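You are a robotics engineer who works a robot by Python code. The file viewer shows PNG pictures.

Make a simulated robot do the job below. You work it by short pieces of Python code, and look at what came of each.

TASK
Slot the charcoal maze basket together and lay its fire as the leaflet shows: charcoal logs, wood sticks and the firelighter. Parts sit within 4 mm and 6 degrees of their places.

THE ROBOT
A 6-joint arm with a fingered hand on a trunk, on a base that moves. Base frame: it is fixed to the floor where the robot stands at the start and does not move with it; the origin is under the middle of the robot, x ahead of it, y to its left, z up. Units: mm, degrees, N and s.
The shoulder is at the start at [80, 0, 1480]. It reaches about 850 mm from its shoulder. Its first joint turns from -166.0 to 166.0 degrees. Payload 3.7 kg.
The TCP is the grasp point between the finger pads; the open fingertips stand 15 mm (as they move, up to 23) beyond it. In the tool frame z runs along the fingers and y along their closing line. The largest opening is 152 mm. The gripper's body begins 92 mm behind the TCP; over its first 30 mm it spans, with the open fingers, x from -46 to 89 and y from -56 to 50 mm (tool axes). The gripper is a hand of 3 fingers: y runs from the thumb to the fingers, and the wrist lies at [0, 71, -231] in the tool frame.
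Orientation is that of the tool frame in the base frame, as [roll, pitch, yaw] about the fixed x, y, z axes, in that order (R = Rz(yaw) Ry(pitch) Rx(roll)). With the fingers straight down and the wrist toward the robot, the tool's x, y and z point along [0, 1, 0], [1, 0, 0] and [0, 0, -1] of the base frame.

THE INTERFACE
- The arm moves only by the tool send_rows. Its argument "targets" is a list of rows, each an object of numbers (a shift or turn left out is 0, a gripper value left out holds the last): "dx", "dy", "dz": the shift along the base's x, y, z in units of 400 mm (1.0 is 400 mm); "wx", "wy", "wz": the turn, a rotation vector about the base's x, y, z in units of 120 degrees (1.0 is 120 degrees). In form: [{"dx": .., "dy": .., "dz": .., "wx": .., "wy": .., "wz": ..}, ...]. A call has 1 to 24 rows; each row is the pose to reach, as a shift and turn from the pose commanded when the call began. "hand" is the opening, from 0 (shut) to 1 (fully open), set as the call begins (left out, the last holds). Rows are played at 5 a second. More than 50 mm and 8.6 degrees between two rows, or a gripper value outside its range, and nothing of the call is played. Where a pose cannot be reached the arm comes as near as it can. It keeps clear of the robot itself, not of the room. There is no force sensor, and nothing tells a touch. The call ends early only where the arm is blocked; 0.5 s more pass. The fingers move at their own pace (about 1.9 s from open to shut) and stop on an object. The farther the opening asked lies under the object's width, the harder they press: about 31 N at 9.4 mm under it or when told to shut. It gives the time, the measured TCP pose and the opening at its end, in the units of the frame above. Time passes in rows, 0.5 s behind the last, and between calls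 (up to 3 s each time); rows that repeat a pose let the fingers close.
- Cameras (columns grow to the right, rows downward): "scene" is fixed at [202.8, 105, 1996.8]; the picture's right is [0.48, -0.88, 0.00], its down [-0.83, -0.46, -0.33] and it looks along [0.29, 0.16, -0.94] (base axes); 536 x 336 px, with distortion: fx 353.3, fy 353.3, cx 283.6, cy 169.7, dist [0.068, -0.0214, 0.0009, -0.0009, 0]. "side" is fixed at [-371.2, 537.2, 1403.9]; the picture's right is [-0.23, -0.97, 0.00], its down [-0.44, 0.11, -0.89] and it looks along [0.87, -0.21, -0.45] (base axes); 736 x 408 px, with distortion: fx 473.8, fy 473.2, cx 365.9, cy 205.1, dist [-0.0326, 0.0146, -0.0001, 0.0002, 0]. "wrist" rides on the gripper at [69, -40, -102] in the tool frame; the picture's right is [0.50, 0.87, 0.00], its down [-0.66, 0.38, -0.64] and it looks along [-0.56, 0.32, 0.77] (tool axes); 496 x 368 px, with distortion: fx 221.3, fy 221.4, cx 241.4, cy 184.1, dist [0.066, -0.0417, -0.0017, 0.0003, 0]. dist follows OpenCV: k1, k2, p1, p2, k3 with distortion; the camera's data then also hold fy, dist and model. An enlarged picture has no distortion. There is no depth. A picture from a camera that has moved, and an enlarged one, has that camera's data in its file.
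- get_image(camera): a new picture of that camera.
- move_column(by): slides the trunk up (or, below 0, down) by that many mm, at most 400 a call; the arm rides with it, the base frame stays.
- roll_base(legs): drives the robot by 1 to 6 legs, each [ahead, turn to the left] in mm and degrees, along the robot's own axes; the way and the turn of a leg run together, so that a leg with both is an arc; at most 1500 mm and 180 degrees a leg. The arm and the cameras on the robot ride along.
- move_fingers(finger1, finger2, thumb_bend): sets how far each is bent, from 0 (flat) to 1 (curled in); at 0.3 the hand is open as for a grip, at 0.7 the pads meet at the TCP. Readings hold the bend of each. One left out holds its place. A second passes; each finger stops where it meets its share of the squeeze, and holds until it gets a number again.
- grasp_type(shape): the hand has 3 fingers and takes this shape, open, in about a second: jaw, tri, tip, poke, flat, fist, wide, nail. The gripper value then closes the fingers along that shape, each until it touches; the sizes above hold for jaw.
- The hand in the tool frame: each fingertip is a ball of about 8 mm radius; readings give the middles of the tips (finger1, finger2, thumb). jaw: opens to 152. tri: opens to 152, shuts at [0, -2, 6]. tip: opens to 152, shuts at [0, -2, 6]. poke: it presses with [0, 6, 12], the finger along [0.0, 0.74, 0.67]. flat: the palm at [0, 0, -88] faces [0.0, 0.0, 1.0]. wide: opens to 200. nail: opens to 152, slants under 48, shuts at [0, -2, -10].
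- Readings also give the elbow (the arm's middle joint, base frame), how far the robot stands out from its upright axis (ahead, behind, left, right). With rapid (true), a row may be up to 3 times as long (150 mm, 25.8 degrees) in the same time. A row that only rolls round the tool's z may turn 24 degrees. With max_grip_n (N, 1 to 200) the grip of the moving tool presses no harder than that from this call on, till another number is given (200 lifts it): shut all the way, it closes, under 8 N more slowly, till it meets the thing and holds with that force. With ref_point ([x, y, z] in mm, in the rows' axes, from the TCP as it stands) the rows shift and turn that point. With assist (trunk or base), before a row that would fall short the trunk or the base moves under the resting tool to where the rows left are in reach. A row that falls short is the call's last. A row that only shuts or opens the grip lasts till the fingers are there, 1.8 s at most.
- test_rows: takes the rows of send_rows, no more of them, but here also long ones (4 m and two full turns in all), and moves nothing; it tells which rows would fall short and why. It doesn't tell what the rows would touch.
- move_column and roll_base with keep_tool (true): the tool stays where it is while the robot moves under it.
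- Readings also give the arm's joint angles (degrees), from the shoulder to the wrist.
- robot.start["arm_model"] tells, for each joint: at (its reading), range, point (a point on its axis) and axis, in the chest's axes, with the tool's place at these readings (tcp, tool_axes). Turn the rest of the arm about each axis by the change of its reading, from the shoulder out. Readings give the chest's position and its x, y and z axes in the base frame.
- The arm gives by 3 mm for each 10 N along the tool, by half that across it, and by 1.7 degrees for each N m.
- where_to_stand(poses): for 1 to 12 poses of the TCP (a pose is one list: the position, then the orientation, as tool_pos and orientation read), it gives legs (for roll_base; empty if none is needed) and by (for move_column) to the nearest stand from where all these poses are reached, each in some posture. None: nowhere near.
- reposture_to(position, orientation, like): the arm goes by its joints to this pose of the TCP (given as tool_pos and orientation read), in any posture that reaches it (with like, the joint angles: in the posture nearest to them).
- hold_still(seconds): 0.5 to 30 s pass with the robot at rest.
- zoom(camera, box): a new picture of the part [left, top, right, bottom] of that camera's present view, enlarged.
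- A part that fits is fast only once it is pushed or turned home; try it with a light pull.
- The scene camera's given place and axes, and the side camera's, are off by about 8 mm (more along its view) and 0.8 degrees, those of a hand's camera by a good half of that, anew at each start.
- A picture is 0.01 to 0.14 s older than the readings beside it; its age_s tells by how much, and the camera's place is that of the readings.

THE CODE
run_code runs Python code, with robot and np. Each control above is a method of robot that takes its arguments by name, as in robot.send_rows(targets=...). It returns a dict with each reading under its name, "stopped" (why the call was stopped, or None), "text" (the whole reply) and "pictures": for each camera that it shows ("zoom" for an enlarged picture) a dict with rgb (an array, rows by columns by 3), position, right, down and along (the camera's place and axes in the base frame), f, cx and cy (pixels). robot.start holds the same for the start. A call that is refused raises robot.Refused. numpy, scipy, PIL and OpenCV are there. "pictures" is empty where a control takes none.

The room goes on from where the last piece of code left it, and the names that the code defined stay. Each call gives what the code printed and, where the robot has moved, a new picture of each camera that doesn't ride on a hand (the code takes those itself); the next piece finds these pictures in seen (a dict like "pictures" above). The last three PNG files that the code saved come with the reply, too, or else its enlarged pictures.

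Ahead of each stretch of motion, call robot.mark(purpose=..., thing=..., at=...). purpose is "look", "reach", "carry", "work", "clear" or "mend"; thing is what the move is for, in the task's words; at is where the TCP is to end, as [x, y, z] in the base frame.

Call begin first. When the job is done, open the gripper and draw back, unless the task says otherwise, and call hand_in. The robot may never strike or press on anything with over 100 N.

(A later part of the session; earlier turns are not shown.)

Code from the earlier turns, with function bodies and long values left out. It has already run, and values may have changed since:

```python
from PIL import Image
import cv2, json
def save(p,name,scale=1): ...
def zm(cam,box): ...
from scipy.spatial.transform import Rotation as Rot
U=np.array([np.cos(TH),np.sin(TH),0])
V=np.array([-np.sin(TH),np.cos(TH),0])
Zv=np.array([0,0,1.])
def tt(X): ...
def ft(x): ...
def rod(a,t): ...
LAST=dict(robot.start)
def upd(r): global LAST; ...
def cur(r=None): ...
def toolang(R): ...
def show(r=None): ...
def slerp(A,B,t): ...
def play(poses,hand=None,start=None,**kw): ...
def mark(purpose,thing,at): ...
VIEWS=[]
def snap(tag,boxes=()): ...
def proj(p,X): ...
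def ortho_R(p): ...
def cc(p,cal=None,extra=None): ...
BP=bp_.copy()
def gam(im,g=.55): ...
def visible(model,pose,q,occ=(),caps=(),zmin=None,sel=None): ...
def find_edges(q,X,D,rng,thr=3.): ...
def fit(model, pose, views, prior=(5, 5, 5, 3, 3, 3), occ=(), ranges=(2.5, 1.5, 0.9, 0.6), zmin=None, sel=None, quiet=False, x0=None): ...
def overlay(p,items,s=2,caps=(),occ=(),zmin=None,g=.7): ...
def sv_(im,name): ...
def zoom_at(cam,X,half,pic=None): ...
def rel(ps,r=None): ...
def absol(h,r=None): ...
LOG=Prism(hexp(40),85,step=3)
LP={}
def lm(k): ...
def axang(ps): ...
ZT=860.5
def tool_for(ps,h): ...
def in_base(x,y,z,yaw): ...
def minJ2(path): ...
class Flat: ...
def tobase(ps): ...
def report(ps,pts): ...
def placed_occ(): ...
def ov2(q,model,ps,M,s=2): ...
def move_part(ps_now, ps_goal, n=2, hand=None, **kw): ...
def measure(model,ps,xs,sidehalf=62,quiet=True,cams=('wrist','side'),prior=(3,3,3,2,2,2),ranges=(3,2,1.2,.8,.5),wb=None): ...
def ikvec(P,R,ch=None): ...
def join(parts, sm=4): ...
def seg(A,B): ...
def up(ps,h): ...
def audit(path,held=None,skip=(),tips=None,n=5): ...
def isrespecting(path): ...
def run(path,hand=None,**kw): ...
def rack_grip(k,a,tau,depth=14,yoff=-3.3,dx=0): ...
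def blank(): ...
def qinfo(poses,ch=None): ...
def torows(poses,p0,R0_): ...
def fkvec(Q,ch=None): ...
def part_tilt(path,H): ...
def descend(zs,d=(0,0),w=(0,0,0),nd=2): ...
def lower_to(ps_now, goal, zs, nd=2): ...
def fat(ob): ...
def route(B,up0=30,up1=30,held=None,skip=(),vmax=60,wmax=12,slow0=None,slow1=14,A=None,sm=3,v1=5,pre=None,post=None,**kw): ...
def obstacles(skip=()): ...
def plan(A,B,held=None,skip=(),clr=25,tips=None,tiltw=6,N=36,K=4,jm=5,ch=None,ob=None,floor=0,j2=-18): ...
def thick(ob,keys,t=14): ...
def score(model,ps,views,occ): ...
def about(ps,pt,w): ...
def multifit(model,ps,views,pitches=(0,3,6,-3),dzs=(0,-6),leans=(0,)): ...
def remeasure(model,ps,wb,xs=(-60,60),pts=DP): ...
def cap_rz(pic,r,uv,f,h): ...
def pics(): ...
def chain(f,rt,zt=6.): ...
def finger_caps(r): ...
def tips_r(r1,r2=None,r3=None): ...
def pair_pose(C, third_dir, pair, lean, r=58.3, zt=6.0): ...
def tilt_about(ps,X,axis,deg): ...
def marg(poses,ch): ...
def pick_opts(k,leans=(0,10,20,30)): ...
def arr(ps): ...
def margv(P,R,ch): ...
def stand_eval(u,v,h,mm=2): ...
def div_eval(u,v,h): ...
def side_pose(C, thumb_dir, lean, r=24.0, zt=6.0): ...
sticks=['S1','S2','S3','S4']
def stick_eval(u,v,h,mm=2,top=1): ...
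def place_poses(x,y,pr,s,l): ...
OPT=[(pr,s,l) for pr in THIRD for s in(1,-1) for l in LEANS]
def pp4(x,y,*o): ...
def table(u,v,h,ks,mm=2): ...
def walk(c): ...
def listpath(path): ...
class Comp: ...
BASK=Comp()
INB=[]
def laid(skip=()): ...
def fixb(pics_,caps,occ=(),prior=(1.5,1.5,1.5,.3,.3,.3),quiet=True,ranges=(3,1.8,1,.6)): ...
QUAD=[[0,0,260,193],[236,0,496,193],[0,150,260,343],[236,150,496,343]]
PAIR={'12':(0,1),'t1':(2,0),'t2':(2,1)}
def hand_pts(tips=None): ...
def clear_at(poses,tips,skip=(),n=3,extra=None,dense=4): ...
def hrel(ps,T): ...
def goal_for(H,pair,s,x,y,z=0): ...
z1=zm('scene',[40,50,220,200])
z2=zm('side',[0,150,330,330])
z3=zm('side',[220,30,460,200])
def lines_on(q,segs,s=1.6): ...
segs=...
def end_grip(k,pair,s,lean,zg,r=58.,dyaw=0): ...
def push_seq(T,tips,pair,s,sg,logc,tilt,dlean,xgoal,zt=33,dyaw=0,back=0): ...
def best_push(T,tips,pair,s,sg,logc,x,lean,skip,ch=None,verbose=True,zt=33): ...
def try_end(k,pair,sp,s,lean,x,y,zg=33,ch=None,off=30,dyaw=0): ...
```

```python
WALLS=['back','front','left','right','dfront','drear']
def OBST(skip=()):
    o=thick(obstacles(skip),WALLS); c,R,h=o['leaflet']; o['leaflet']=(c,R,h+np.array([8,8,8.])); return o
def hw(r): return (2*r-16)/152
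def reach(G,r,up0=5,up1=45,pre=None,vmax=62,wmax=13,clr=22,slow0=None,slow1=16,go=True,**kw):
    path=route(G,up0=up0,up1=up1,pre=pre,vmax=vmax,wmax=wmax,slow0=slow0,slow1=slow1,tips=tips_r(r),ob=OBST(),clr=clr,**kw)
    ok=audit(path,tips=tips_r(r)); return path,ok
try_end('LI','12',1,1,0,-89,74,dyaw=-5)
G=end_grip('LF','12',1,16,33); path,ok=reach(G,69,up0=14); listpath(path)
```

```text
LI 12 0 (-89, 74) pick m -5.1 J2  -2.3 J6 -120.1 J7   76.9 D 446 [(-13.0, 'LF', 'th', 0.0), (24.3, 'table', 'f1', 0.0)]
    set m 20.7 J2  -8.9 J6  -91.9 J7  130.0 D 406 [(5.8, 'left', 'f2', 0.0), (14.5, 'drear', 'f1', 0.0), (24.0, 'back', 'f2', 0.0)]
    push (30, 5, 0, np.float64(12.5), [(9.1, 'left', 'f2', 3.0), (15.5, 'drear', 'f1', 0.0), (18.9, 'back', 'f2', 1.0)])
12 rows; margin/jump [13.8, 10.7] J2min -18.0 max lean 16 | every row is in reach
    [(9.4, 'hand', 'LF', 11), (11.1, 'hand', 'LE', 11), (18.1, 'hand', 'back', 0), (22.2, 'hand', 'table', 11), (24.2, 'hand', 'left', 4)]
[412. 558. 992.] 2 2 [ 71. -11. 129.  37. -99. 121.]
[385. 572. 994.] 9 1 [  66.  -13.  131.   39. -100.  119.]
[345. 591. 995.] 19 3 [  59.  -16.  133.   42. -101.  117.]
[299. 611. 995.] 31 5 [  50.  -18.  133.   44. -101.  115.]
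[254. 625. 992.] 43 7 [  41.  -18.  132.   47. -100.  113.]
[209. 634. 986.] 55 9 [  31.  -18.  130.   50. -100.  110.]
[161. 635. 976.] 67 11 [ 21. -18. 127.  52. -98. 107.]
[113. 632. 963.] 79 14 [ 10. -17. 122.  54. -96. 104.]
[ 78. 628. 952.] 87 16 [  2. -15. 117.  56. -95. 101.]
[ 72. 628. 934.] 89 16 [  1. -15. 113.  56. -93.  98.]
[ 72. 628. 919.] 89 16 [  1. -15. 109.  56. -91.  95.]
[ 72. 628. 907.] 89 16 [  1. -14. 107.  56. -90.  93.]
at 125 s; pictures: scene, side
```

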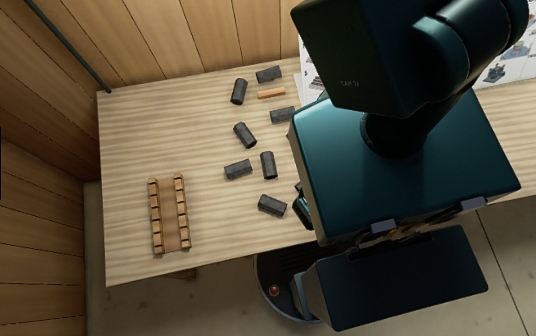

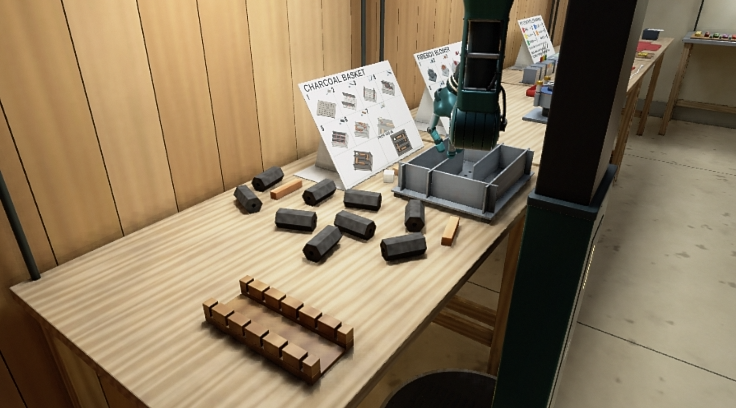

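```python
def end_grip(k,pair,s,lean,zg,r=58.,dyaw=0,pitch=0):
    C=LP[k][0]+Zv*zg; G=pair_pose(C,axang(LP[k])+s*90+dyaw,pair,lean,r)
    return tilt_about(G,C,np.cross(LP[k][1][:,1],Zv),pitch) if pitch else G   # pitch>0 raises the tip at the log's +y end
def try_end(k,pair,sp,s,lean,x,y,zg=33,ch=None,off=30,dyaw=0,pitch=0,push=True,skip=()):
    G=end_grip(k,pair,sp,lean,zg,dyaw=dyaw,pitch=pitch); H=hrel(LP[k],G); sg=np.sign(x); g=goal_for(H,pair,s,x-sg*off,y,0 if x else 13); T=tool_for(g,H)
    print(k,pair,lean,(x,y),'pick',qinfo([G],ch),'|',qinfo([up(G,30)],ch),clear_at([G,up(G,60)],tips_r(66),skip=[k,*skip],n=2))
    print('    set',qinfo([T,up(T,85 if x else 72)],ch),clear_at([T],tips_r(62),skip=[k,'base']))
    if x and push: best_push(T,tips_r(62),pair,s,sg,g[0],x,lean,[k,'base'],ch)
for pt in(0,4,7):
    try_end('LI','12',1,1,0,-89,74,zg=34-pt*.9,dyaw=-5,pitch=pt,push=False,skip=['LF']); 
try_end('LI','12',1,1,0,89,74,zg=30,dyaw=-5,pitch=4,skip=['LF'])
```

```text
LI 12 0 (-89, 74) pick m  4.5 J2  -2.3 J6 -110.5 J7   77.1 D 445 | m -0.4 J2  -2.0 J6 -115.4 J7   81.6 D 423 [(25.3, 'table', 'f1', 0.0), (26.0, 'LC', 'f1', 0.0)]
    set m 20.5 J2  -8.9 J6  -92.1 J7  130.2 D 405 [(5.9, 'left', 'f2', 0.0), (14.5, 'drear', 'f1', 0.0), (24.0, 'back', 'f2', 0.0)]
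LI 12 0 (-89, 74) pick m  7.0 J2  -4.7 J6 -108.0 J7   73.0 D 440 | m  2.1 J2  -4.5 J6 -112.9 J7   77.6 D 416 [(17.6, 'table', 'f2', 0.0), (26.8, 'LC', 'f1', 0.0)]
    set m 19.1 J2 -11.1 J6  -87.9 J7  129.7 D 401 [(2.1, 'left', 'f2', 0.0), (14.6, 'drear', 'f1', 0.0), (24.0, 'back', 'f2', 0.0)]
LI 12 0 (-89, 74) pick m  8.9 J2  -6.4 J6 -106.1 J7   69.8 D 436 | m  4.0 J2  -6.3 J6 -111.0 J7   74.3 D 413 [(11.9, 'table', 'f2', 0.0), (27.5, 'LC', 'f1', 0.0)]
    set m 18.3 J2 -12.8 J6  -84.5 J7  129.6 D 398 [(-1.6, 'left', 'f2', 0.0), (14.6, 'drear', 'f1', 0.0), (24.0, 'F', 'th', 0.0)]
LI 12 0 (89, 74) pick m  7.1 J2  -4.7 J6 -107.9 J7   73.0 D 440 | m  2.1 J2  -4.5 J6 -112.9 J7   77.5 D 417 [(17.2, 'table', 'f2', 0.0), (26.8, 'LC', 'f1', 0.0)]
    set m 23.9 J2   5.7 J6  -91.1 J7  117.7 D 466 [(9.7, 'right', 'f1', 0.0), (23.0, 'S3', 'th', 0.0), (24.0, 'back', 'f2', 0.0)]
    push (28, 5, 0, np.float64(6.0), [(11.1, 'right', 'f1', 3.0), (17.0, 'drear', 'f2', 3.0), (25.2, 'back', 'f2', 0.0)])
at 125 s; pictures: none, as the robot has not moved
```

```python
G=end_grip('LF','12',1,16,33); path,ok=reach(G,69,up0=14)
assert ok
mark('reach','charcoal log',G[0]); run(path,hand=hw(69)); show(); print('err',tt(cur()[0]-G[0]).round(1))
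def box_at(full,X,half=85):
    u,v_=proj(cc(full),X)[0]; hh=half*368/496; u=np.clip(u,half,496-half); v_=np.clip(v_,hh,368-hh); return [float(u-half),float(v_-hh),float(u+half),float(v_+hh)]
def see_loose(k,side=True):
    m=lm(k); ps=LP[k]; v=snap(k); caps=finger_caps(LAST); top=m.poly[:,1].max()
    zs=[zm('wrist',box_at(v['full'],ps[0]+ps[1]@np.array([0,y,top*.7]),95)) for y in(-m.t*.33,m.t*.33)]
    others=[(lm(j),LP[j]) for j in LP if j!=k]; vs=[(q,caps,.15) for q in zs]
    g=fit(m,ps,vs,prior=(3,3,2,.3,.3,1),occ=others,zmin=ZT+2,ranges=(4,2.5,1.5,.8),quiet=True)
    print(k,'seen at',tt(g[0]-ps[0]).round(1),'dyaw %.1f'%(axang(g)-axang(ps)),'score %.2f %d'%score2(m,g,vs,others,ZT+2))
    return g,v,zs,caps
def score2(model,ps,views,occ,zmin):
    good=tot=0
    for p,caps,sg in views:
        q=cc(p); i=visible(model,ps,q,occ,caps,zmin)
        if len(i)<2: continue
        X=ps[0]+model.P[i]@ps[1].T; k=q['f']/np.median((X-q['position'])@q['along']); e,n,ok=find_edges(q,X,model.D[i]@ps[1].T,max(1.5,.7*k))
        good+=(ok&(np.abs(((proj(q,X)-e)*n).sum(1))/k<.45)).sum(); tot+=len(i)
    return good/max(tot,1),tot
def tips_in(ps):
    p,R=cur(); return [(ps[1].T@(p+R@np.array(t)-ps[0])).round(1).tolist() for t in LAST['fingertips']]
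g,v,zs,caps=see_loose('LF'); print(tips_in(g))
sv_(overlay(v['full'],[(LOG,g)],caps=caps),'a.png'); sv_(np.hstack([overlay(q,[(LOG,g)],caps=caps,s=1.4) for q in zs]),'b.png'); save(zoom_at('side',g[0]+Zv*45,62),'c.png',1.5)
```

```text
12 rows; margin/jump [13.8, 10.7] J2min -18.0 max lean 16 | every row is in reach
    [(9.4, 'hand', 'LF', 11), (11.1, 'hand', 'LE', 11), (18.1, 'hand', 'back', 0), (22.2, 'hand', 'table', 11), (24.2, 'hand', 'left', 4)]
t 127.4 tcp [ 69.8 630.  905.3] a 88.35 lean [-15.3, 0.63] w 119.2 q [0.0, -14.3, 0.0, 106.8, 55.4, -88.9, 93.7] base [207.1 332.5  91.5] h 1473.1
   tips [[60.2, 33.9, 6.9], [-60.0, 34.0, 5.6], [-0.2, -69.4, 6.0]] bend [0.38, 0.38, 0.39]
err [-2.5  2.4 -1.6]
LF seen at [-0.1  0.5  0.3] dyaw -0.0 score 0.85 272
[[2.3, 61.9, 29.5], [2.2, -58.3, 30.1], [-97.4, 1.8, 57.2]]
at 127 s; pictures: scene, side, a.png, b.png, c.png
```

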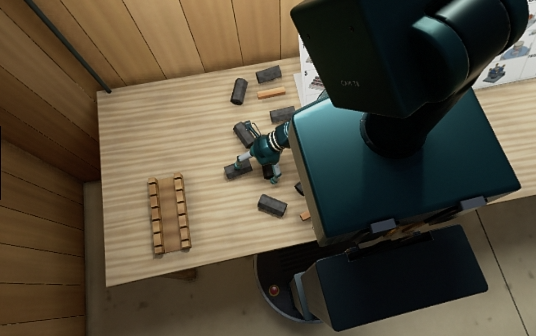

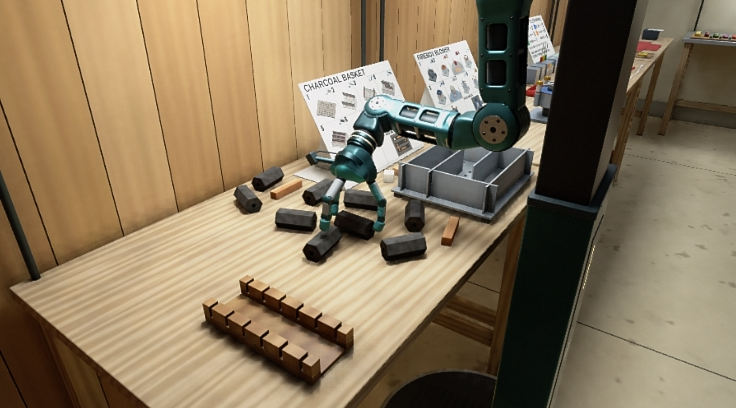

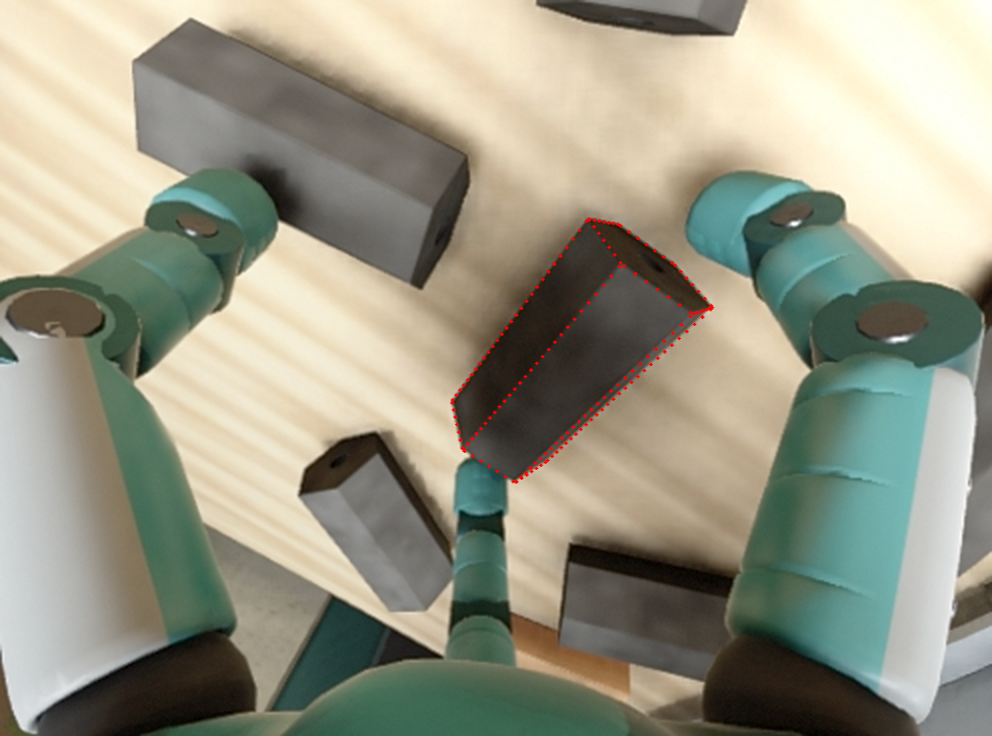

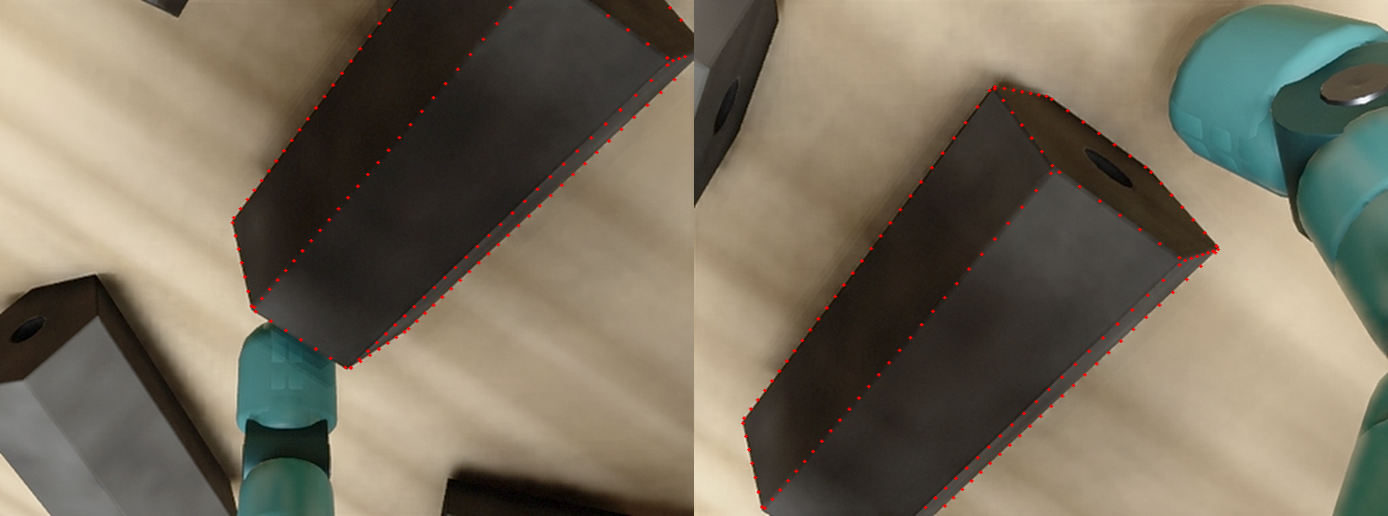

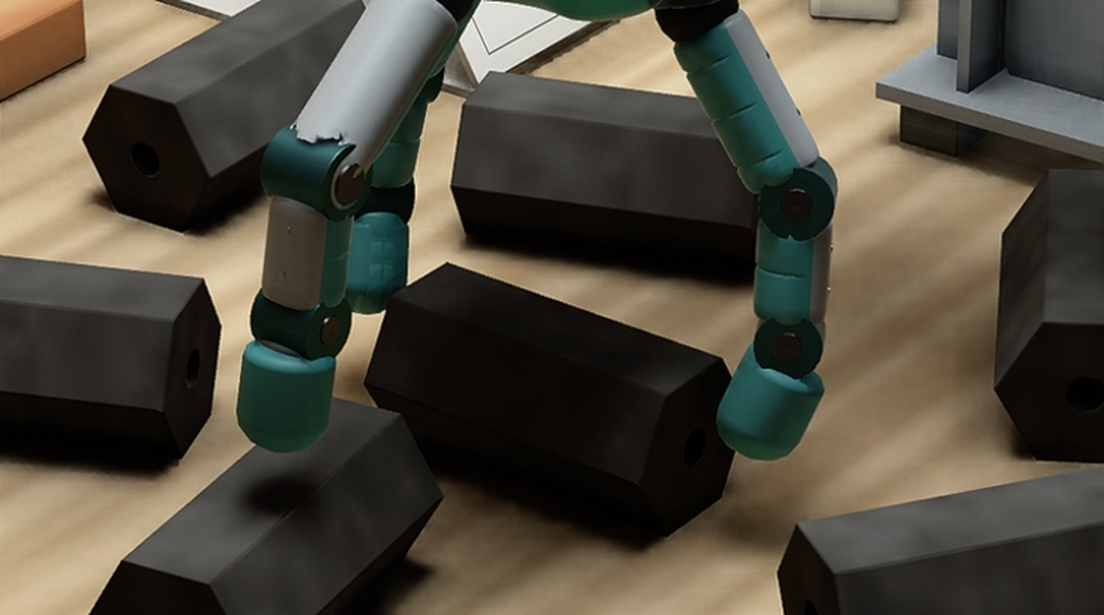

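```python
LP0=dict(LP)
def grip_fix(g,k,pair,s,lean,zg,**kw):
    keep=LP[k]; LP[k]=g; G=end_grip(k,pair,s,lean,zg,**kw); LP[k]=keep; return G
G=grip_fix(g,'LF','12',1,16,33); print(tt(G[0]-cur()[0]).round(1))
play([G,G,G],hand=hw(49)); show(); print(LAST['text'][:600])
g,v,zs,caps=see_loose('LF'); print(tips_in(g))
sv_(overlay(v['full'],[(LOG,g)],caps=caps),'a.png'); save(zoom_at('side',g[0]+Zv*45,62),'c.png',1.5)
```

```text
[ 2.4 -1.9  1.9]
t 128.4 tcp [ 73.2 627.6 909.5] a 88.95 lean [-15.99, 0.1] w 94.0 q [1.6, -14.3, 0.0, 106.9, 56.2, -90.8, 92.8] base [207.1 332.5  91.5] h 1473.1
   tips [[49.8, 28.8, 5.4], [-50.9, 28.3, 5.8], [0.0, -50.9, 5.9]] bend [0.44, 0.44, 0.47]
time: 128.4
tool_pos: [517.0, 363.3, 909.5]
orientation: [-163.8, 0.2, 40.7]
width: 94.0
shape: jaw
bend: [0.44, 0.44, 0.47]
fingertips: [[49.8, 28.8, 5.4], [-50.9, 28.3, 5.8], [0.0, -50.9, 5.9]]
joint angles: [1.6, -14.3, 0.0, 106.9, 56.2, -90.8, 92.8]
elbow: [408.6, 88.1, 1130.0]
joints allow a turn about the tool's z of: [40.0, -40.0]
trunk travel left (down, up): [-833.0, 7.0]
robot x, y, heading: [381.9, 63.4, 43.3]
stands out: [394.0, 268.0, 304.0, 304.0]
chest position: [385.9, 66.9, 1473.1]
chest axes: [[0.7285, 0.6851, 0.0], [-0.6851, 0.7285, -0.0001], [-0.0001, 0.0001, 1.0]]
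LF seen at [-3.7  1.2  0.1] dyaw 0.2 score 0.81 233
[[3.9, 48.7, 36.3], [3.6, -52.0, 35.8], [-72.9, -1.4, 56.9]]
at 129 s; pictures: scene, side, a.png, c.png
```

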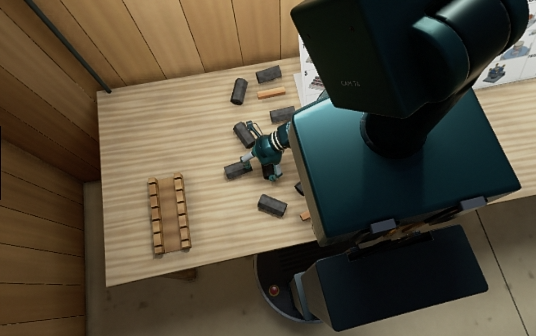

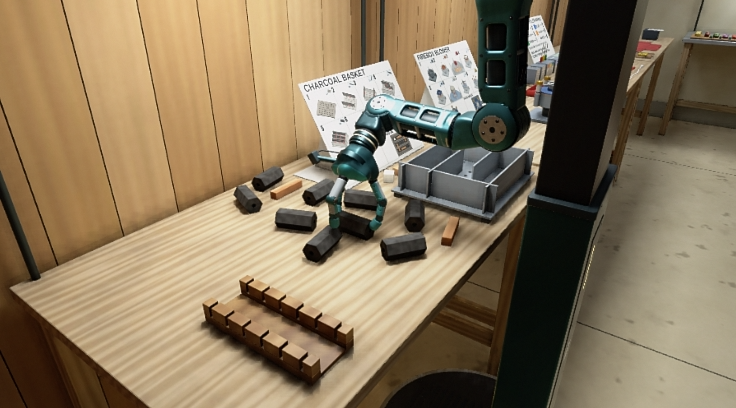

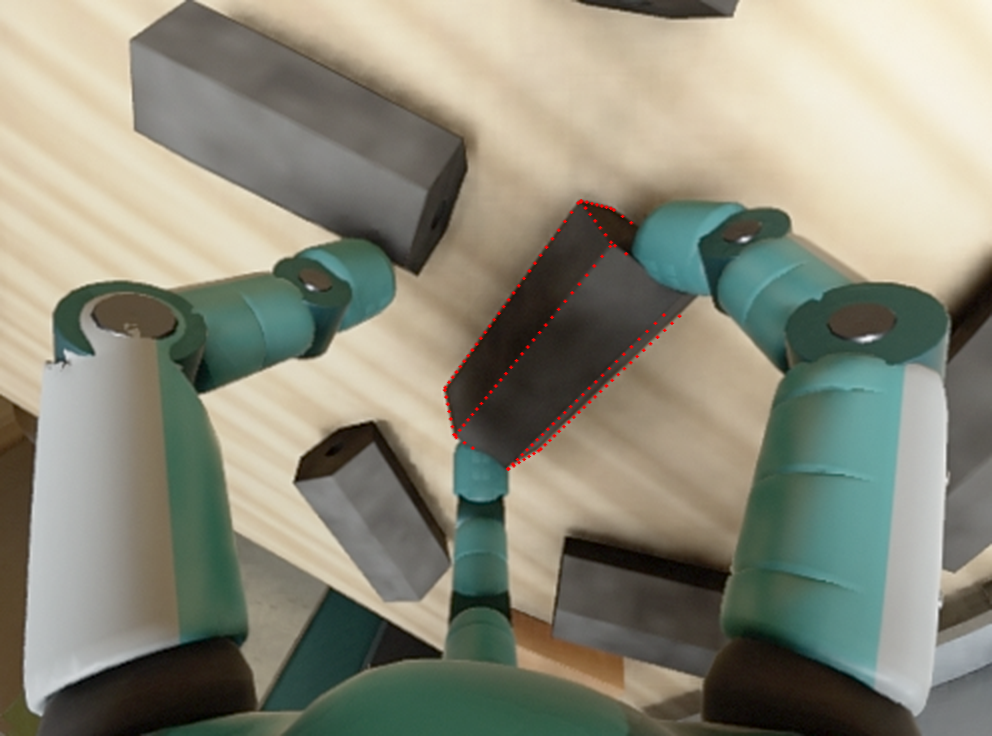

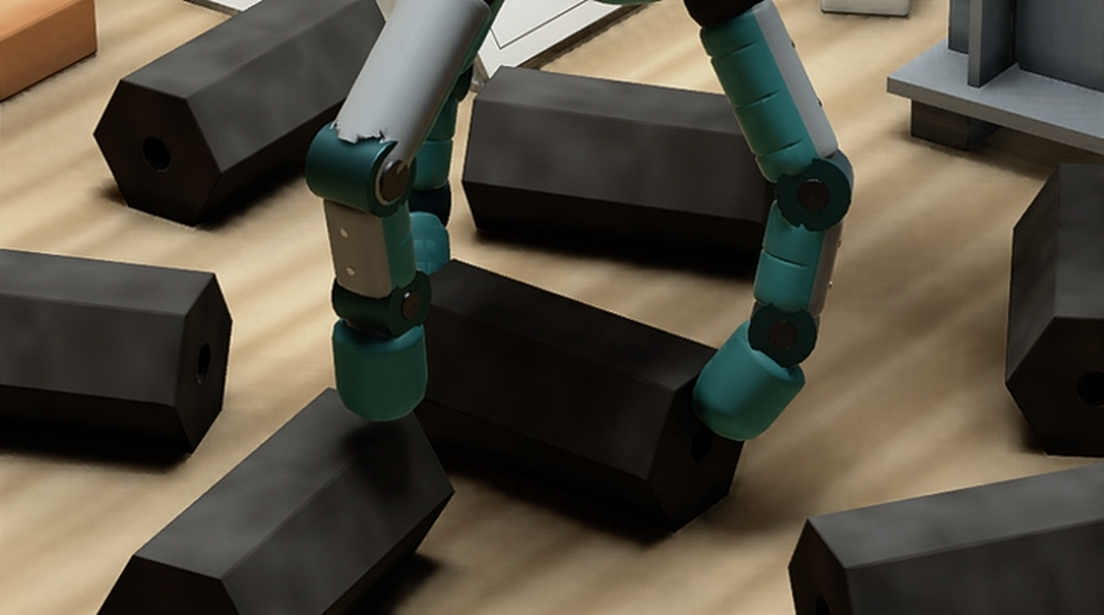

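```python
r_=robot.get_image(camera='wrist'); print({k:v for k,v in r_.items() if k not in('pictures','text')}); print(r_['text'][:500])
def tool_from_cam(pic):
    Rl=np.array([[0.5012,0.8653,0.001],[-0.6618,0.3841,-0.6438],[-0.5575,0.322,0.7652]]).T
    R=ortho_R(pic)@Rl.T; return np.array(pic['position'])-R@np.array([69.5,-41.1,-103.1]),R
for v in VIEWS[-9:]:
    p,R=cur(v['r']); p2,R2=tool_from_cam(v['full']); print(v['tag'],v['r']['time'],tt(p2-p).round(1),tt(np.degrees(Rot.from_matrix(R2@R.T).as_rotvec())).round(2),[tt(np.array(z['position'])-v['full']['position']).round(1).tolist() for z in v['z'][:1]])
p2,R2=tool_from_cam(r_['pictures']['wrist']); print(tt(p2-cur()[0]).round(1), tt(p2-G[0]).round(1))
```

```text
{'stopped': None, 'taken': ''}
taken
d5a 117.2 [-0.3 -1.6 -0.5] [-0.05 -0.12  0.06] []
m 117.2 [-0.3 -1.6 -0.5] [-0.05 -0.12  0.06] [[0.0, 0.0, 0.0]]
m 118.9 [ 1.   0.5 -0.5] [ 0.    0.02 -0.03] [[0.0, 0.0, 0.0]]
m 120.4 [ 1.6 -1.2 -0.8] [-0.2  -0.08 -0.04] [[0.0, 0.0, 0.0]]
m 121.3 [-0.2 -0.6 -0.3] [-0.06 -0.07  0.08] [[0.0, 0.0, 0.0]]
m 122.2 [0.  0.7 0.4] [-0.14 -0.22 -0.09] [[0.0, 0.0, 0.0]]
bask 124.5 [-1.   1.  -1.1] [-0.14 -0.23 -0.14] [[0.0, 0.0, 0.0]]
LF 127.4 [0.8 0.5 0.5] [-0.14 -0.09  0.11] []
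LF 128.4 [-0.6  1.  -2.7] [-0.03 -0.02 -0.12] []
[-0.6  1.  -2.7] [ 0.4  0.6 -0.4]
at 129 s; pictures: none, as the robot has not moved
```

```python
_p,_R=cur(LAST); _p2,_R2=tool_from_cam(r_['pictures']['wrist'])
EST=[(_p+_p2+G[0])/3,slerp(_R,_R2,.5)]
def cur(r=None):
    if r is None: return EST[0].copy(),EST[1].copy()
    return np.array(r['tool_pos'],float),Rot.from_euler('xyz',r['orientation'],degrees=True).as_matrix()
def fuse(p,R,k): EST[0]=EST[0]+k*(p-EST[0]); EST[1]=slerp(EST[1],R,k)
FUSED=[None]
def send(targets,**kw):
    r=upd(robot.send_rows(targets=targets,**kw)); t=targets[-1]
    d=np.array([t.get(k,0) for k in('dx','dy','dz')])*400; w=np.radians(np.array([t.get(k,0) for k in('wx','wy','wz')])*120)
    EST[0]=EST[0]+d; EST[1]=Rot.from_rotvec(w).as_matrix()@EST[1]; p,R=cur(r); e=p-EST[0]; ew=np.degrees(Rot.from_matrix(R@EST[1].T).magnitude())
    big=np.linalg.norm(d)>80
    if r.get('stopped') or np.linalg.norm(e)>5 or ew>1.5: print('  !! off by',tt(e).round(1),round(ew,2),r['text'][:200] if r.get('stopped') else ''); fuse(p,R,1)
    else: fuse(p,R,.4 if big else .12)
    FUSED[0]=.3 if big else .1; return r
def other(r):
    upd(r); fuse(*cur(r),1); FUSED[0]=.5; return r
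def play(poses,hand=None,start=None,**kw):
    nch=int(np.ceil(len(poses)/24)); per=int(np.ceil(len(poses)/nch))
    for i in range(0,len(poses),per):
        p0,R0_=cur(); a=dict(kw)
        if hand is not None and i==0: a['hand']=float(hand)
        r=send(torows(poses[i:i+per],p0,R0_),**a)
        if r.get('stopped'): return r
    return r
def nudge(d=(0,0,0),w=(0,0,0),n=1,hand=None,**kw):
    p,R=cur(); return play([(p+ft(d)*k/n,Rot.from_rotvec(np.radians(ft(w))*k/n).as_matrix()@R) for k in range(1,n+1)],hand=hand,**kw)
def descend(zs,d=(0,0),nd=2,**kw):
    p,R=cur(); return play([(p+ft([d[0]*min(1,(i+1)/nd),d[1]*min(1,(i+1)/nd),z]),R) for i,z in enumerate(zs)],**kw)
def tie(pic):
    p,R=tool_from_cam(pic); dR=EST[1]@R.T; q=dict(cc(pic)); q['position']=EST[0]+dR@(q['position']-p)
    for k in('right','down','along'): q[k]=dR@q[k]
    return q
def zm(cam,box):
    p=robot.zoom(camera=cam,box=[float(b) for b in box])['pictures']['zoom']; return tie(p) if cam=='wrist' else p
def snap(tag,boxes=()):
    w=robot.get_image(camera='wrist')['pictures']['wrist']
    if FUSED[0]: fuse(*tool_from_cam(w),FUSED[0]); FUSED[0]=None
    d=dict(tag=tag,full=tie(w),r=LAST,est=cur(),z=[zm('wrist',b) for b in boxes]); VIEWS.append(d); return d
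def show(r=None):
    p,R=cur(); r=LAST
    print('t',r['time'],'tcp',np.round(tt(p),1),'(read-est',tt(cur(r)[0]-p).round(1),') a %.1f'%toolang(R),'lean',np.round(np.degrees(tt(R[:,2])[:2]),1).tolist(),'w',r['width'],'r',np.hypot(*np.array(r['fingertips'])[:,:2].T).round(1),'q',r['joint angles'])
g,v,zs,caps=see_loose('LF'); print(tips_in(g)); HELD=rel(g)
def carry(k,B,up0=25,up1=78,vmax=58,wmax=12,clr=20,slow1=20,v1=5,**kw):
    m=lm(k); tips=LAST['fingertips']
    path=route(B,up0=up0,up1=up1,held=(m,HELD),vmax=vmax,wmax=wmax,slow1=slow1,v1=v1,tips=tips,ob=OBST([k]),clr=clr,**kw)
    ok=audit(path,held=(m,HELD),skip=[k],n=6); print('    tilt',max(part_tilt(path,HELD))); return path,ok
gl=goal_for(HELD,'12',1,89-30,0); B=tool_for(up(gl,9),HELD)
path,ok=carry('LF',B); listpath(path); blank()
```

```text
LF seen at [-3.8  3.2 10.8] dyaw 0.3 score 0.50 236
[[4.2, 47.4, 23.5], [3.5, -53.3, 23.8], [-72.5, -2.2, 45.7]]
14 rows; margin/jump [8.5, 11.7] J2min -14.2 max lean 16 | every row is in reach
    [(3.9, 'hand', 'dfront', 13), (9.0, 'hand', 'right', 13), (9.0, 'part', 'base', 13), (12.0, 'part', 'drear', 11), (12.1, 'part', 'dfront', 11), (13.7, 'hand', 'LE', 0)]
    tilt 1
[ 74. 629. 927.] 89 16 [  2. -14. 111.  56. -93.  96.]
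[100. 645. 945.] 82 16 [  8. -14. 114.  56. -95. 100.]
[145. 666. 965.] 72 16 [ 18. -12. 117.  57. -98. 104.]
[198. 680. 985.] 62 16 [  29.  -10.  120.   58. -101.  108.]
[ 253.  682. 1001.] 51 16 [  40.   -8.  121.   58. -104.  111.]
[ 309.  669. 1010.] 41 16 [  52.   -6.  122.   59. -105.  112.]
[ 361.  644. 1015.] 30 16 [  64.   -5.  122.   60. -106.  112.]
[ 410.  615. 1015.] 20 16 [  74.   -4.  120.   60. -107.  112.]
[ 460.  585. 1012.] 11 16 [  83.   -0.  116.   60. -105.  111.]
[ 509.  555. 1006.] 2 16 [  90.    4.  110.   59. -103.  110.]
[523. 546. 980.] 0 16 [  91.    4.  104.   58. -100.  105.]
[523. 546. 960.] 0 16 [ 91.   4. 100.  57. -97. 102.]
[523. 546. 940.] 0 16 [ 91.   3.  96.  57. -95.  98.]
[523. 546. 926.] 0 16 [ 91.   3.  93.  56. -93.  95.]
at 129 s; pictures: scene, side, a.png
```

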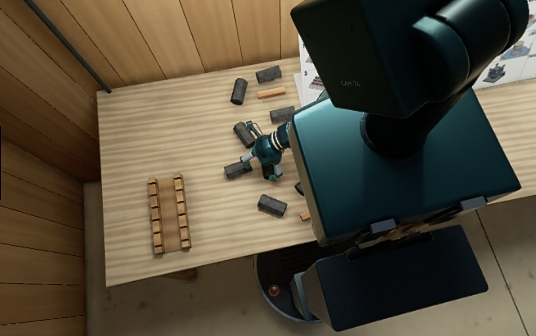

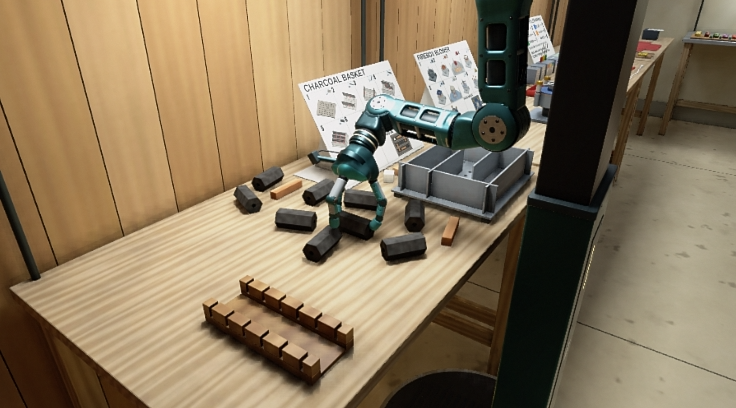

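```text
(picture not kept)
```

```python
def mfit(m,ps,vs,occ,zmin,prior,starts,good=.86,ranges=(3,1.8,1.1,.7)):
    best=None
    for d in starts:
        s0=(ps[0]+ps[1]@np.array(d,float),ps[1]); g=fit(m,s0,vs,prior=prior,occ=occ,zmin=zmin,ranges=ranges,quiet=True); sc=score2(m,g,vs,occ,zmin)
        if best is None or sc[0]>best[0][0]: best=(sc,g)
        if sc[0]>good: break
    return best[1],best[0]
ST=[(0,0,0),(3,0,0),(-3,0,0),(0,3,0),(0,-3,0),(0,0,3),(0,0,-3)]
def see_loose(k,ps=None):
    m=lm(k); ps=ps or LP[k]; v=snap(k); caps=finger_caps(LAST); top=m.poly[:,1].max()
    zs=[zm('wrist',box_at(v['full'],ps[0]+ps[1]@np.array([0,y,top*.7]),95)) for y in(-m.t*.33,m.t*.33)]
    others=[(lm(j),LP[j]) for j in LP if j!=k]; vs=[(q,caps,.15) for q in zs]
    g,sc=mfit(m,ps,vs,others,ZT+2,(3,3,.6,.2,.2,1),ST[:5])
    print(k,'seen at',tt(g[0]-LP[k][0]).round(1),'dyaw %.1f'%(axang(g)-axang(LP[k])),'score %.2f %d'%sc,'tips',tips_in(g))
    return g,v,zs,caps
g,v,zs,caps=see_loose('LF'); HELD=rel(g)
sv_(np.hstack([overlay(q,[(LOG,g)],caps=caps,s=1.4,g=.5) for q in zs]),'b.png')
gl=goal_for(HELD,'12',1,89-30,0); B=tool_for(up(gl,9),HELD)
path,ok=carry('LF',B,up0=35); listpath(path)
```

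```text
LF seen at [-3.5  0.8  1.1] dyaw 0.2 score 0.78 231 tips [[3.4, 49.7, 33.4], [3.0, -51.0, 33.3], [-73.3, -0.3, 54.6]]
15 rows; margin/jump [7.2, 11.0] J2min -14.2 max lean 16 | every row is in reach
    [(6.3, 'part', 'table', 0), (8.3, 'hand', 'dfront', 14), (9.0, 'hand', 'right', 14), (9.0, 'part', 'base', 14), (12.0, 'part', 'drear', 12), (12.1, 'part', 'dfront', 12)]
    tilt 1
[ 73. 628. 925.] 89 16 [  1. -14. 110.  56. -93.  96.]
[ 88. 637. 950.] 85 16 [  5. -14. 115.  57. -96. 100.]
[129. 657. 968.] 76 16 [ 15. -13. 119.  57. -99. 104.]
[177. 673. 988.] 66 16 [  25.  -11.  121.   58. -102.  108.]
[ 229.  679. 1006.] 56 16 [  36.   -8.  123.   59. -104.  111.]
[ 282.  674. 1017.] 46 16 [  47.   -7.  124.   59. -106.  113.]
[ 333.  656. 1022.] 36 16 [  58.   -6.  124.   60. -107.  114.]
[ 382.  631. 1024.] 26 16 [  68.   -4.  123.   60. -108.  114.]
[ 429.  605. 1023.] 17 16 [  77.   -2.  120.   60. -108.  113.]
[ 477.  577. 1020.] 8 16 [  84.    2.  116.   59. -106.  113.]
[ 520.  550. 1013.] 1 16 [  90.    5.  110.   58. -104.  111.]
[525. 546. 986.] 0 16 [  91.    5.  105.   57. -100.  106.]
[525. 546. 968.] 0 16 [ 91.   4. 101.  57. -98. 103.]
[525. 546. 949.] 0 16 [ 91.   4.  97.  56. -96. 100.]
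[525. 546. 936.] 0 16 [ 91.   4.  95.  56. -94.  97.]
at 129 s; pictures: scene, side, b.png
```

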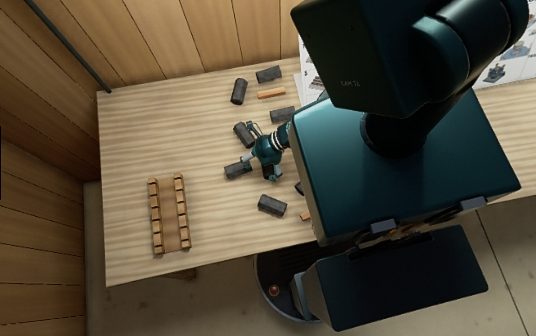

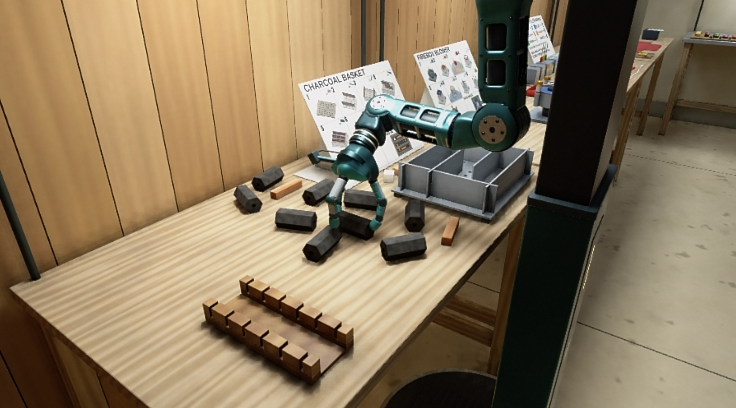

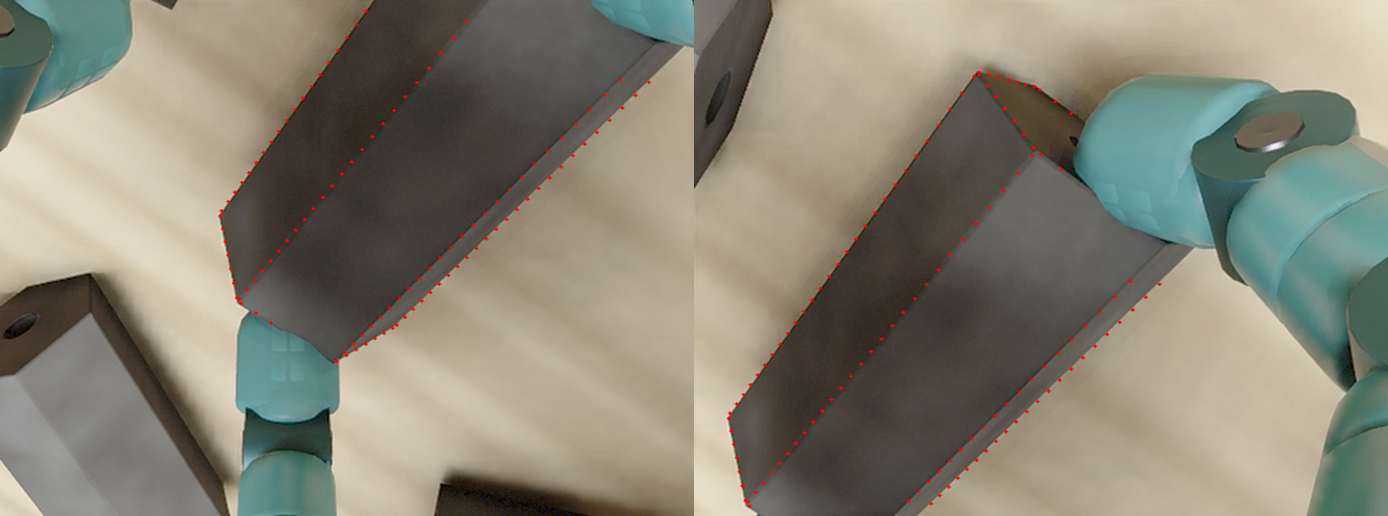

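```python
mark('carry','charcoal log',tool_for(gl,HELD)[0])
descend([10,26,35]); show()
def see_held(k,ps=None,basket=False,prior=(2,2,2,1.5,1.5,1.5),starts=ST,side=False):
    m=lm(k); ps=ps or absol(HELD); v=snap(k); caps=finger_caps(LAST); top=m.poly[:,1].max()
    zs=[zm('wrist',box_at(v['full'],ps[0]+ps[1]@np.array([0,y,top*.7]),95 if k[0]!='F' else 70)) for y in((-m.t*.33,m.t*.33) if k[0]!='F' else (0,))]
    occ=placed_occ()+[(lm(j),LP[j]) for j in LP if j!=k]
    if basket:
        qs=[zm('wrist',b) for b in QUAD]; allq,corr=fixb(qs+zs,caps,occ=laid([k])+[(m,ps)]); zs=allq[4:]; v['q']=allq[:4]
        dR,t,d=corr; sb=score2(BASK,in_base(0,0,0,0),[(q,caps,.1) for q in allq[:4]],laid([k])+[(m,ps)],None)
        print('  camera fix',tt(dR@EST[0]+t-EST[0]).round(1),'%.2f deg'%np.degrees(Rot.from_matrix(dR).magnitude()),'score %.2f %d'%sb)
        if sb[0]>.6:
            EST[0]=dR@EST[0]+t; EST[1]=dR@EST[1]
            if k not in INB: ps=(dR@ps[0]+t,dR@ps[1])
    vs=[(q,caps,.15) for q in zs]
    g,sc=mfit(m,ps,vs,occ,BP[2]+.5 if basket else ZT+2,prior,starts)
    b=tobase(g); y=b[1][:,1]*np.sign(b[1][0,1] if abs(b[1][0,1])>.7 else b[1][1,1])
    print(k,'score %.2f %d'%sc,'in basket',b[0].round(1),'yaw %.1f pitch %.1f roll %.1f'%((np.degrees(np.arctan2(y[1],y[0]))+45)%90-45,np.degrees(np.arcsin(y[2])),np.degrees(np.arcsin(b[1][2,0]))),'tips',tips_in(g))
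    v['g']=g;v['zs']=zs;v['caps']=caps;v['occ']=occ;v['m']=m
    return g,v
def pic_held(v,name='a.png'): sv_(np.hstack([overlay(q,[(v['m'],v['g'])],caps=v['caps'],occ=v['occ'],s=1.4,g=.55) for q in v['zs']]),name)
g,v=see_held('LF'); pic_held(v)
```

```text
t 129.8 tcp [ 72.9 627.9 943. ] (read-est [ 1.7 -1.6  0.9] ) a 88.9 lean [-16.0, 0.1] w 88.7 r [56.1 56.3 48.7] q [1.9, -14.5, 0.0, 114.8, 56.5, -95.2, 99.1]
LF score 0.79 229 in basket [-370.3  103.7   15.5] yaw -1.1 pitch -0.5 roll -0.0 tips [[2.3, 48.3, 33.5], [2.4, -49.1, 33.1], [-71.2, -1.4, 55.3]]
at 131 s; pictures: scene, side, a.png
```

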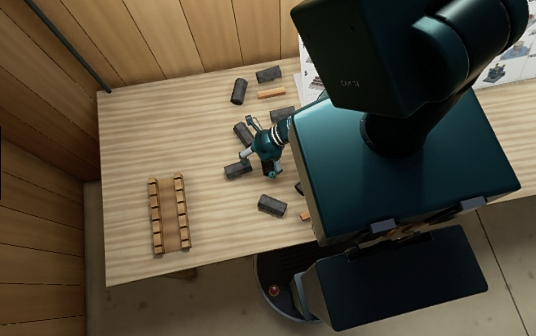

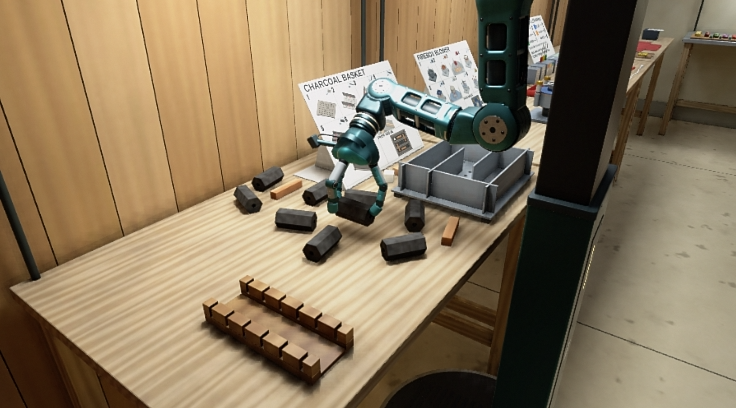

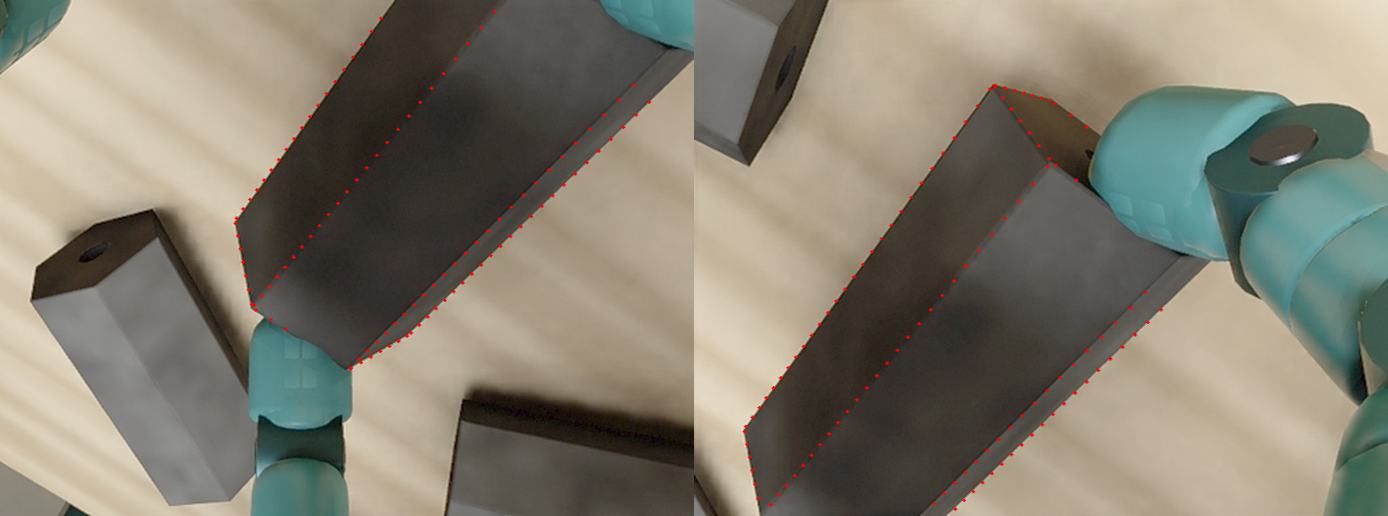

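```python
HELD=rel(g); gl=goal_for(HELD,'12',1,89-30,0); B=tool_for(up(gl,9),HELD)
path,ok=carry('LF',B,up0=6); assert ok
run(path); show()
g,v=see_held('LF',basket=True); pic_held(v); sv_(overlay(v['full'],[(LOG,g)],caps=v['caps'],occ=v['occ']),'b.png')
```

```text
14 rows; margin/jump [7.3, 11.4] J2min -13.9 max lean 16 | every row is in reach
    [(8.9, 'hand', 'dfront', 13), (9.0, 'part', 'base', 13), (10.1, 'hand', 'right', 13), (12.0, 'part', 'drear', 11), (12.1, 'part', 'dfront', 11), (22.4, 'part', 'back', 5)]
    tilt 1
t 134.4 tcp [525.1 546.5 935.7] (read-est [ 0.3  0.1 -0.9] ) a 0.0 lean [0.2, 16.0] w 87.5 r [56.  55.1 48.7] q [91.2, 3.3, 0.0, 95.1, 56.5, -94.3, 97.0]
  camera fix [ 0.3  1.2 -0.4] 0.22 deg score 0.94 951
LF score 0.89 228 in basket [59.   2.1  7.7] yaw -0.1 pitch 0.1 roll -0.4 tips [[3.0, 48.5, 34.0], [3.0, -47.4, 33.7], [-70.7, -0.9, 54.9]]
at 134 s; pictures: scene, side, a.png, b.png
```

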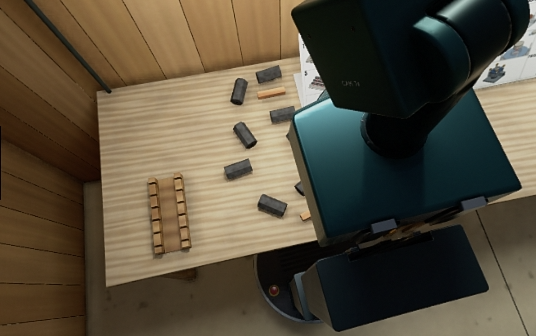

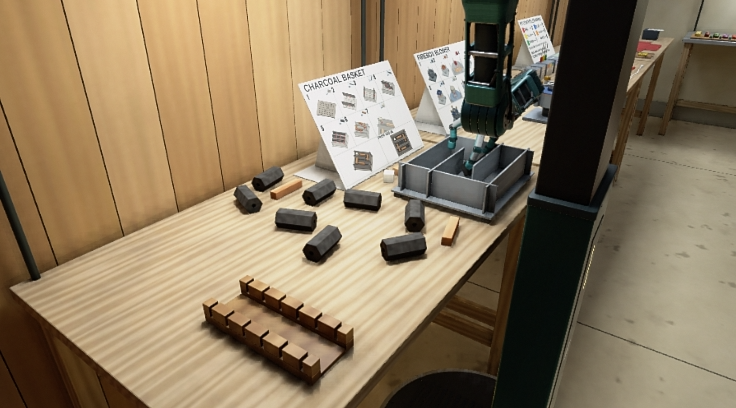

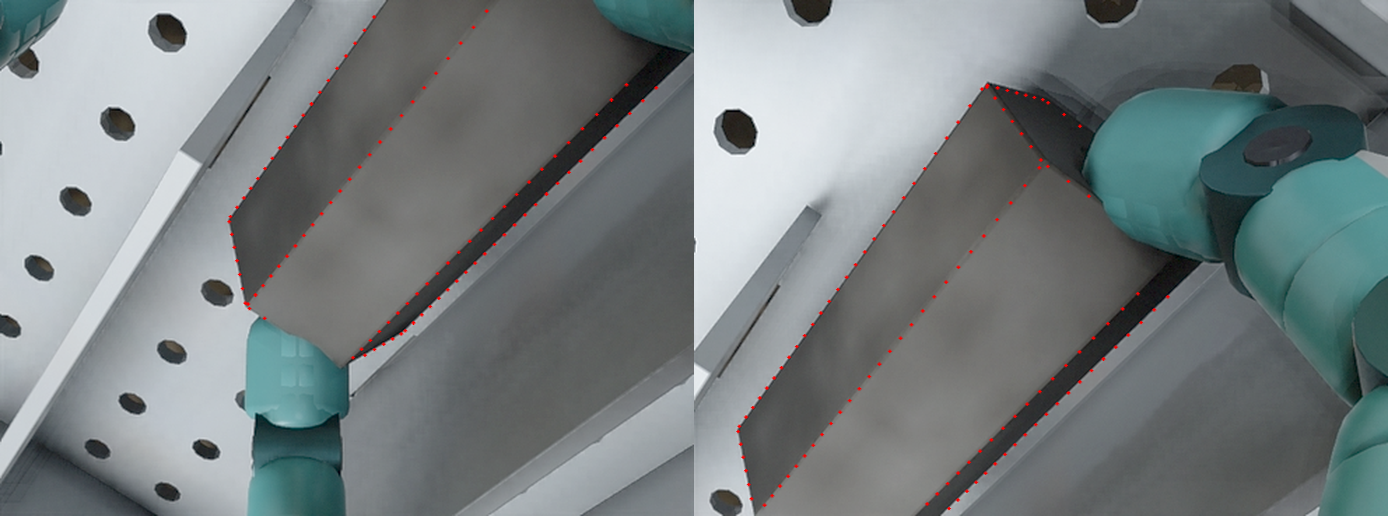

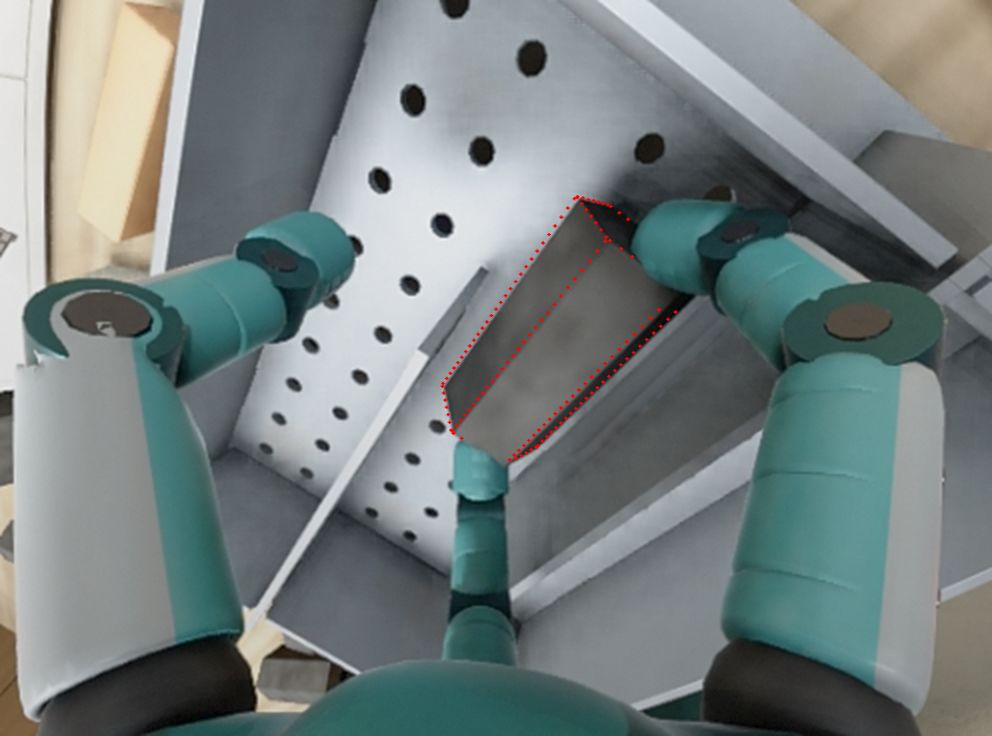

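```python
gl=goal_for(HELD,'12',1,59,1.5); lower_to(g,gl,[3,0.2],nd=1)
nudge(hand=hw(63)); show()
INB.append('LF'); LP['LF']=gl
g,v=see_held('LF',gl,basket=True,prior=(3,3,.2,.1,.1,2),starts=ST[:5]); LP['LF']=g; pic_held(v)
```

```text
t 138.8 tcp [525.2 547.2 927.6] (read-est [-0.4 -1.1  0.9] ) a 0.0 lean [-0.1, 15.7] w 107.9 r [63.1 62.7 62. ] q [90.9, 3.4, 0.0, 93.7, 55.9, -93.5, 96.2]
  camera fix [0.2 0.3 0.4] 0.10 deg score 0.96 901
LF score 0.89 250 in basket [59.   0.5 -0. ] yaw -0.3 pitch -0.1 roll -0.1 tips [[5.0, 54.9, 34.5], [4.9, -54.5, 33.0], [-84.7, -0.6, 59.1]]
at 139 s; pictures: scene, side, a.png
```

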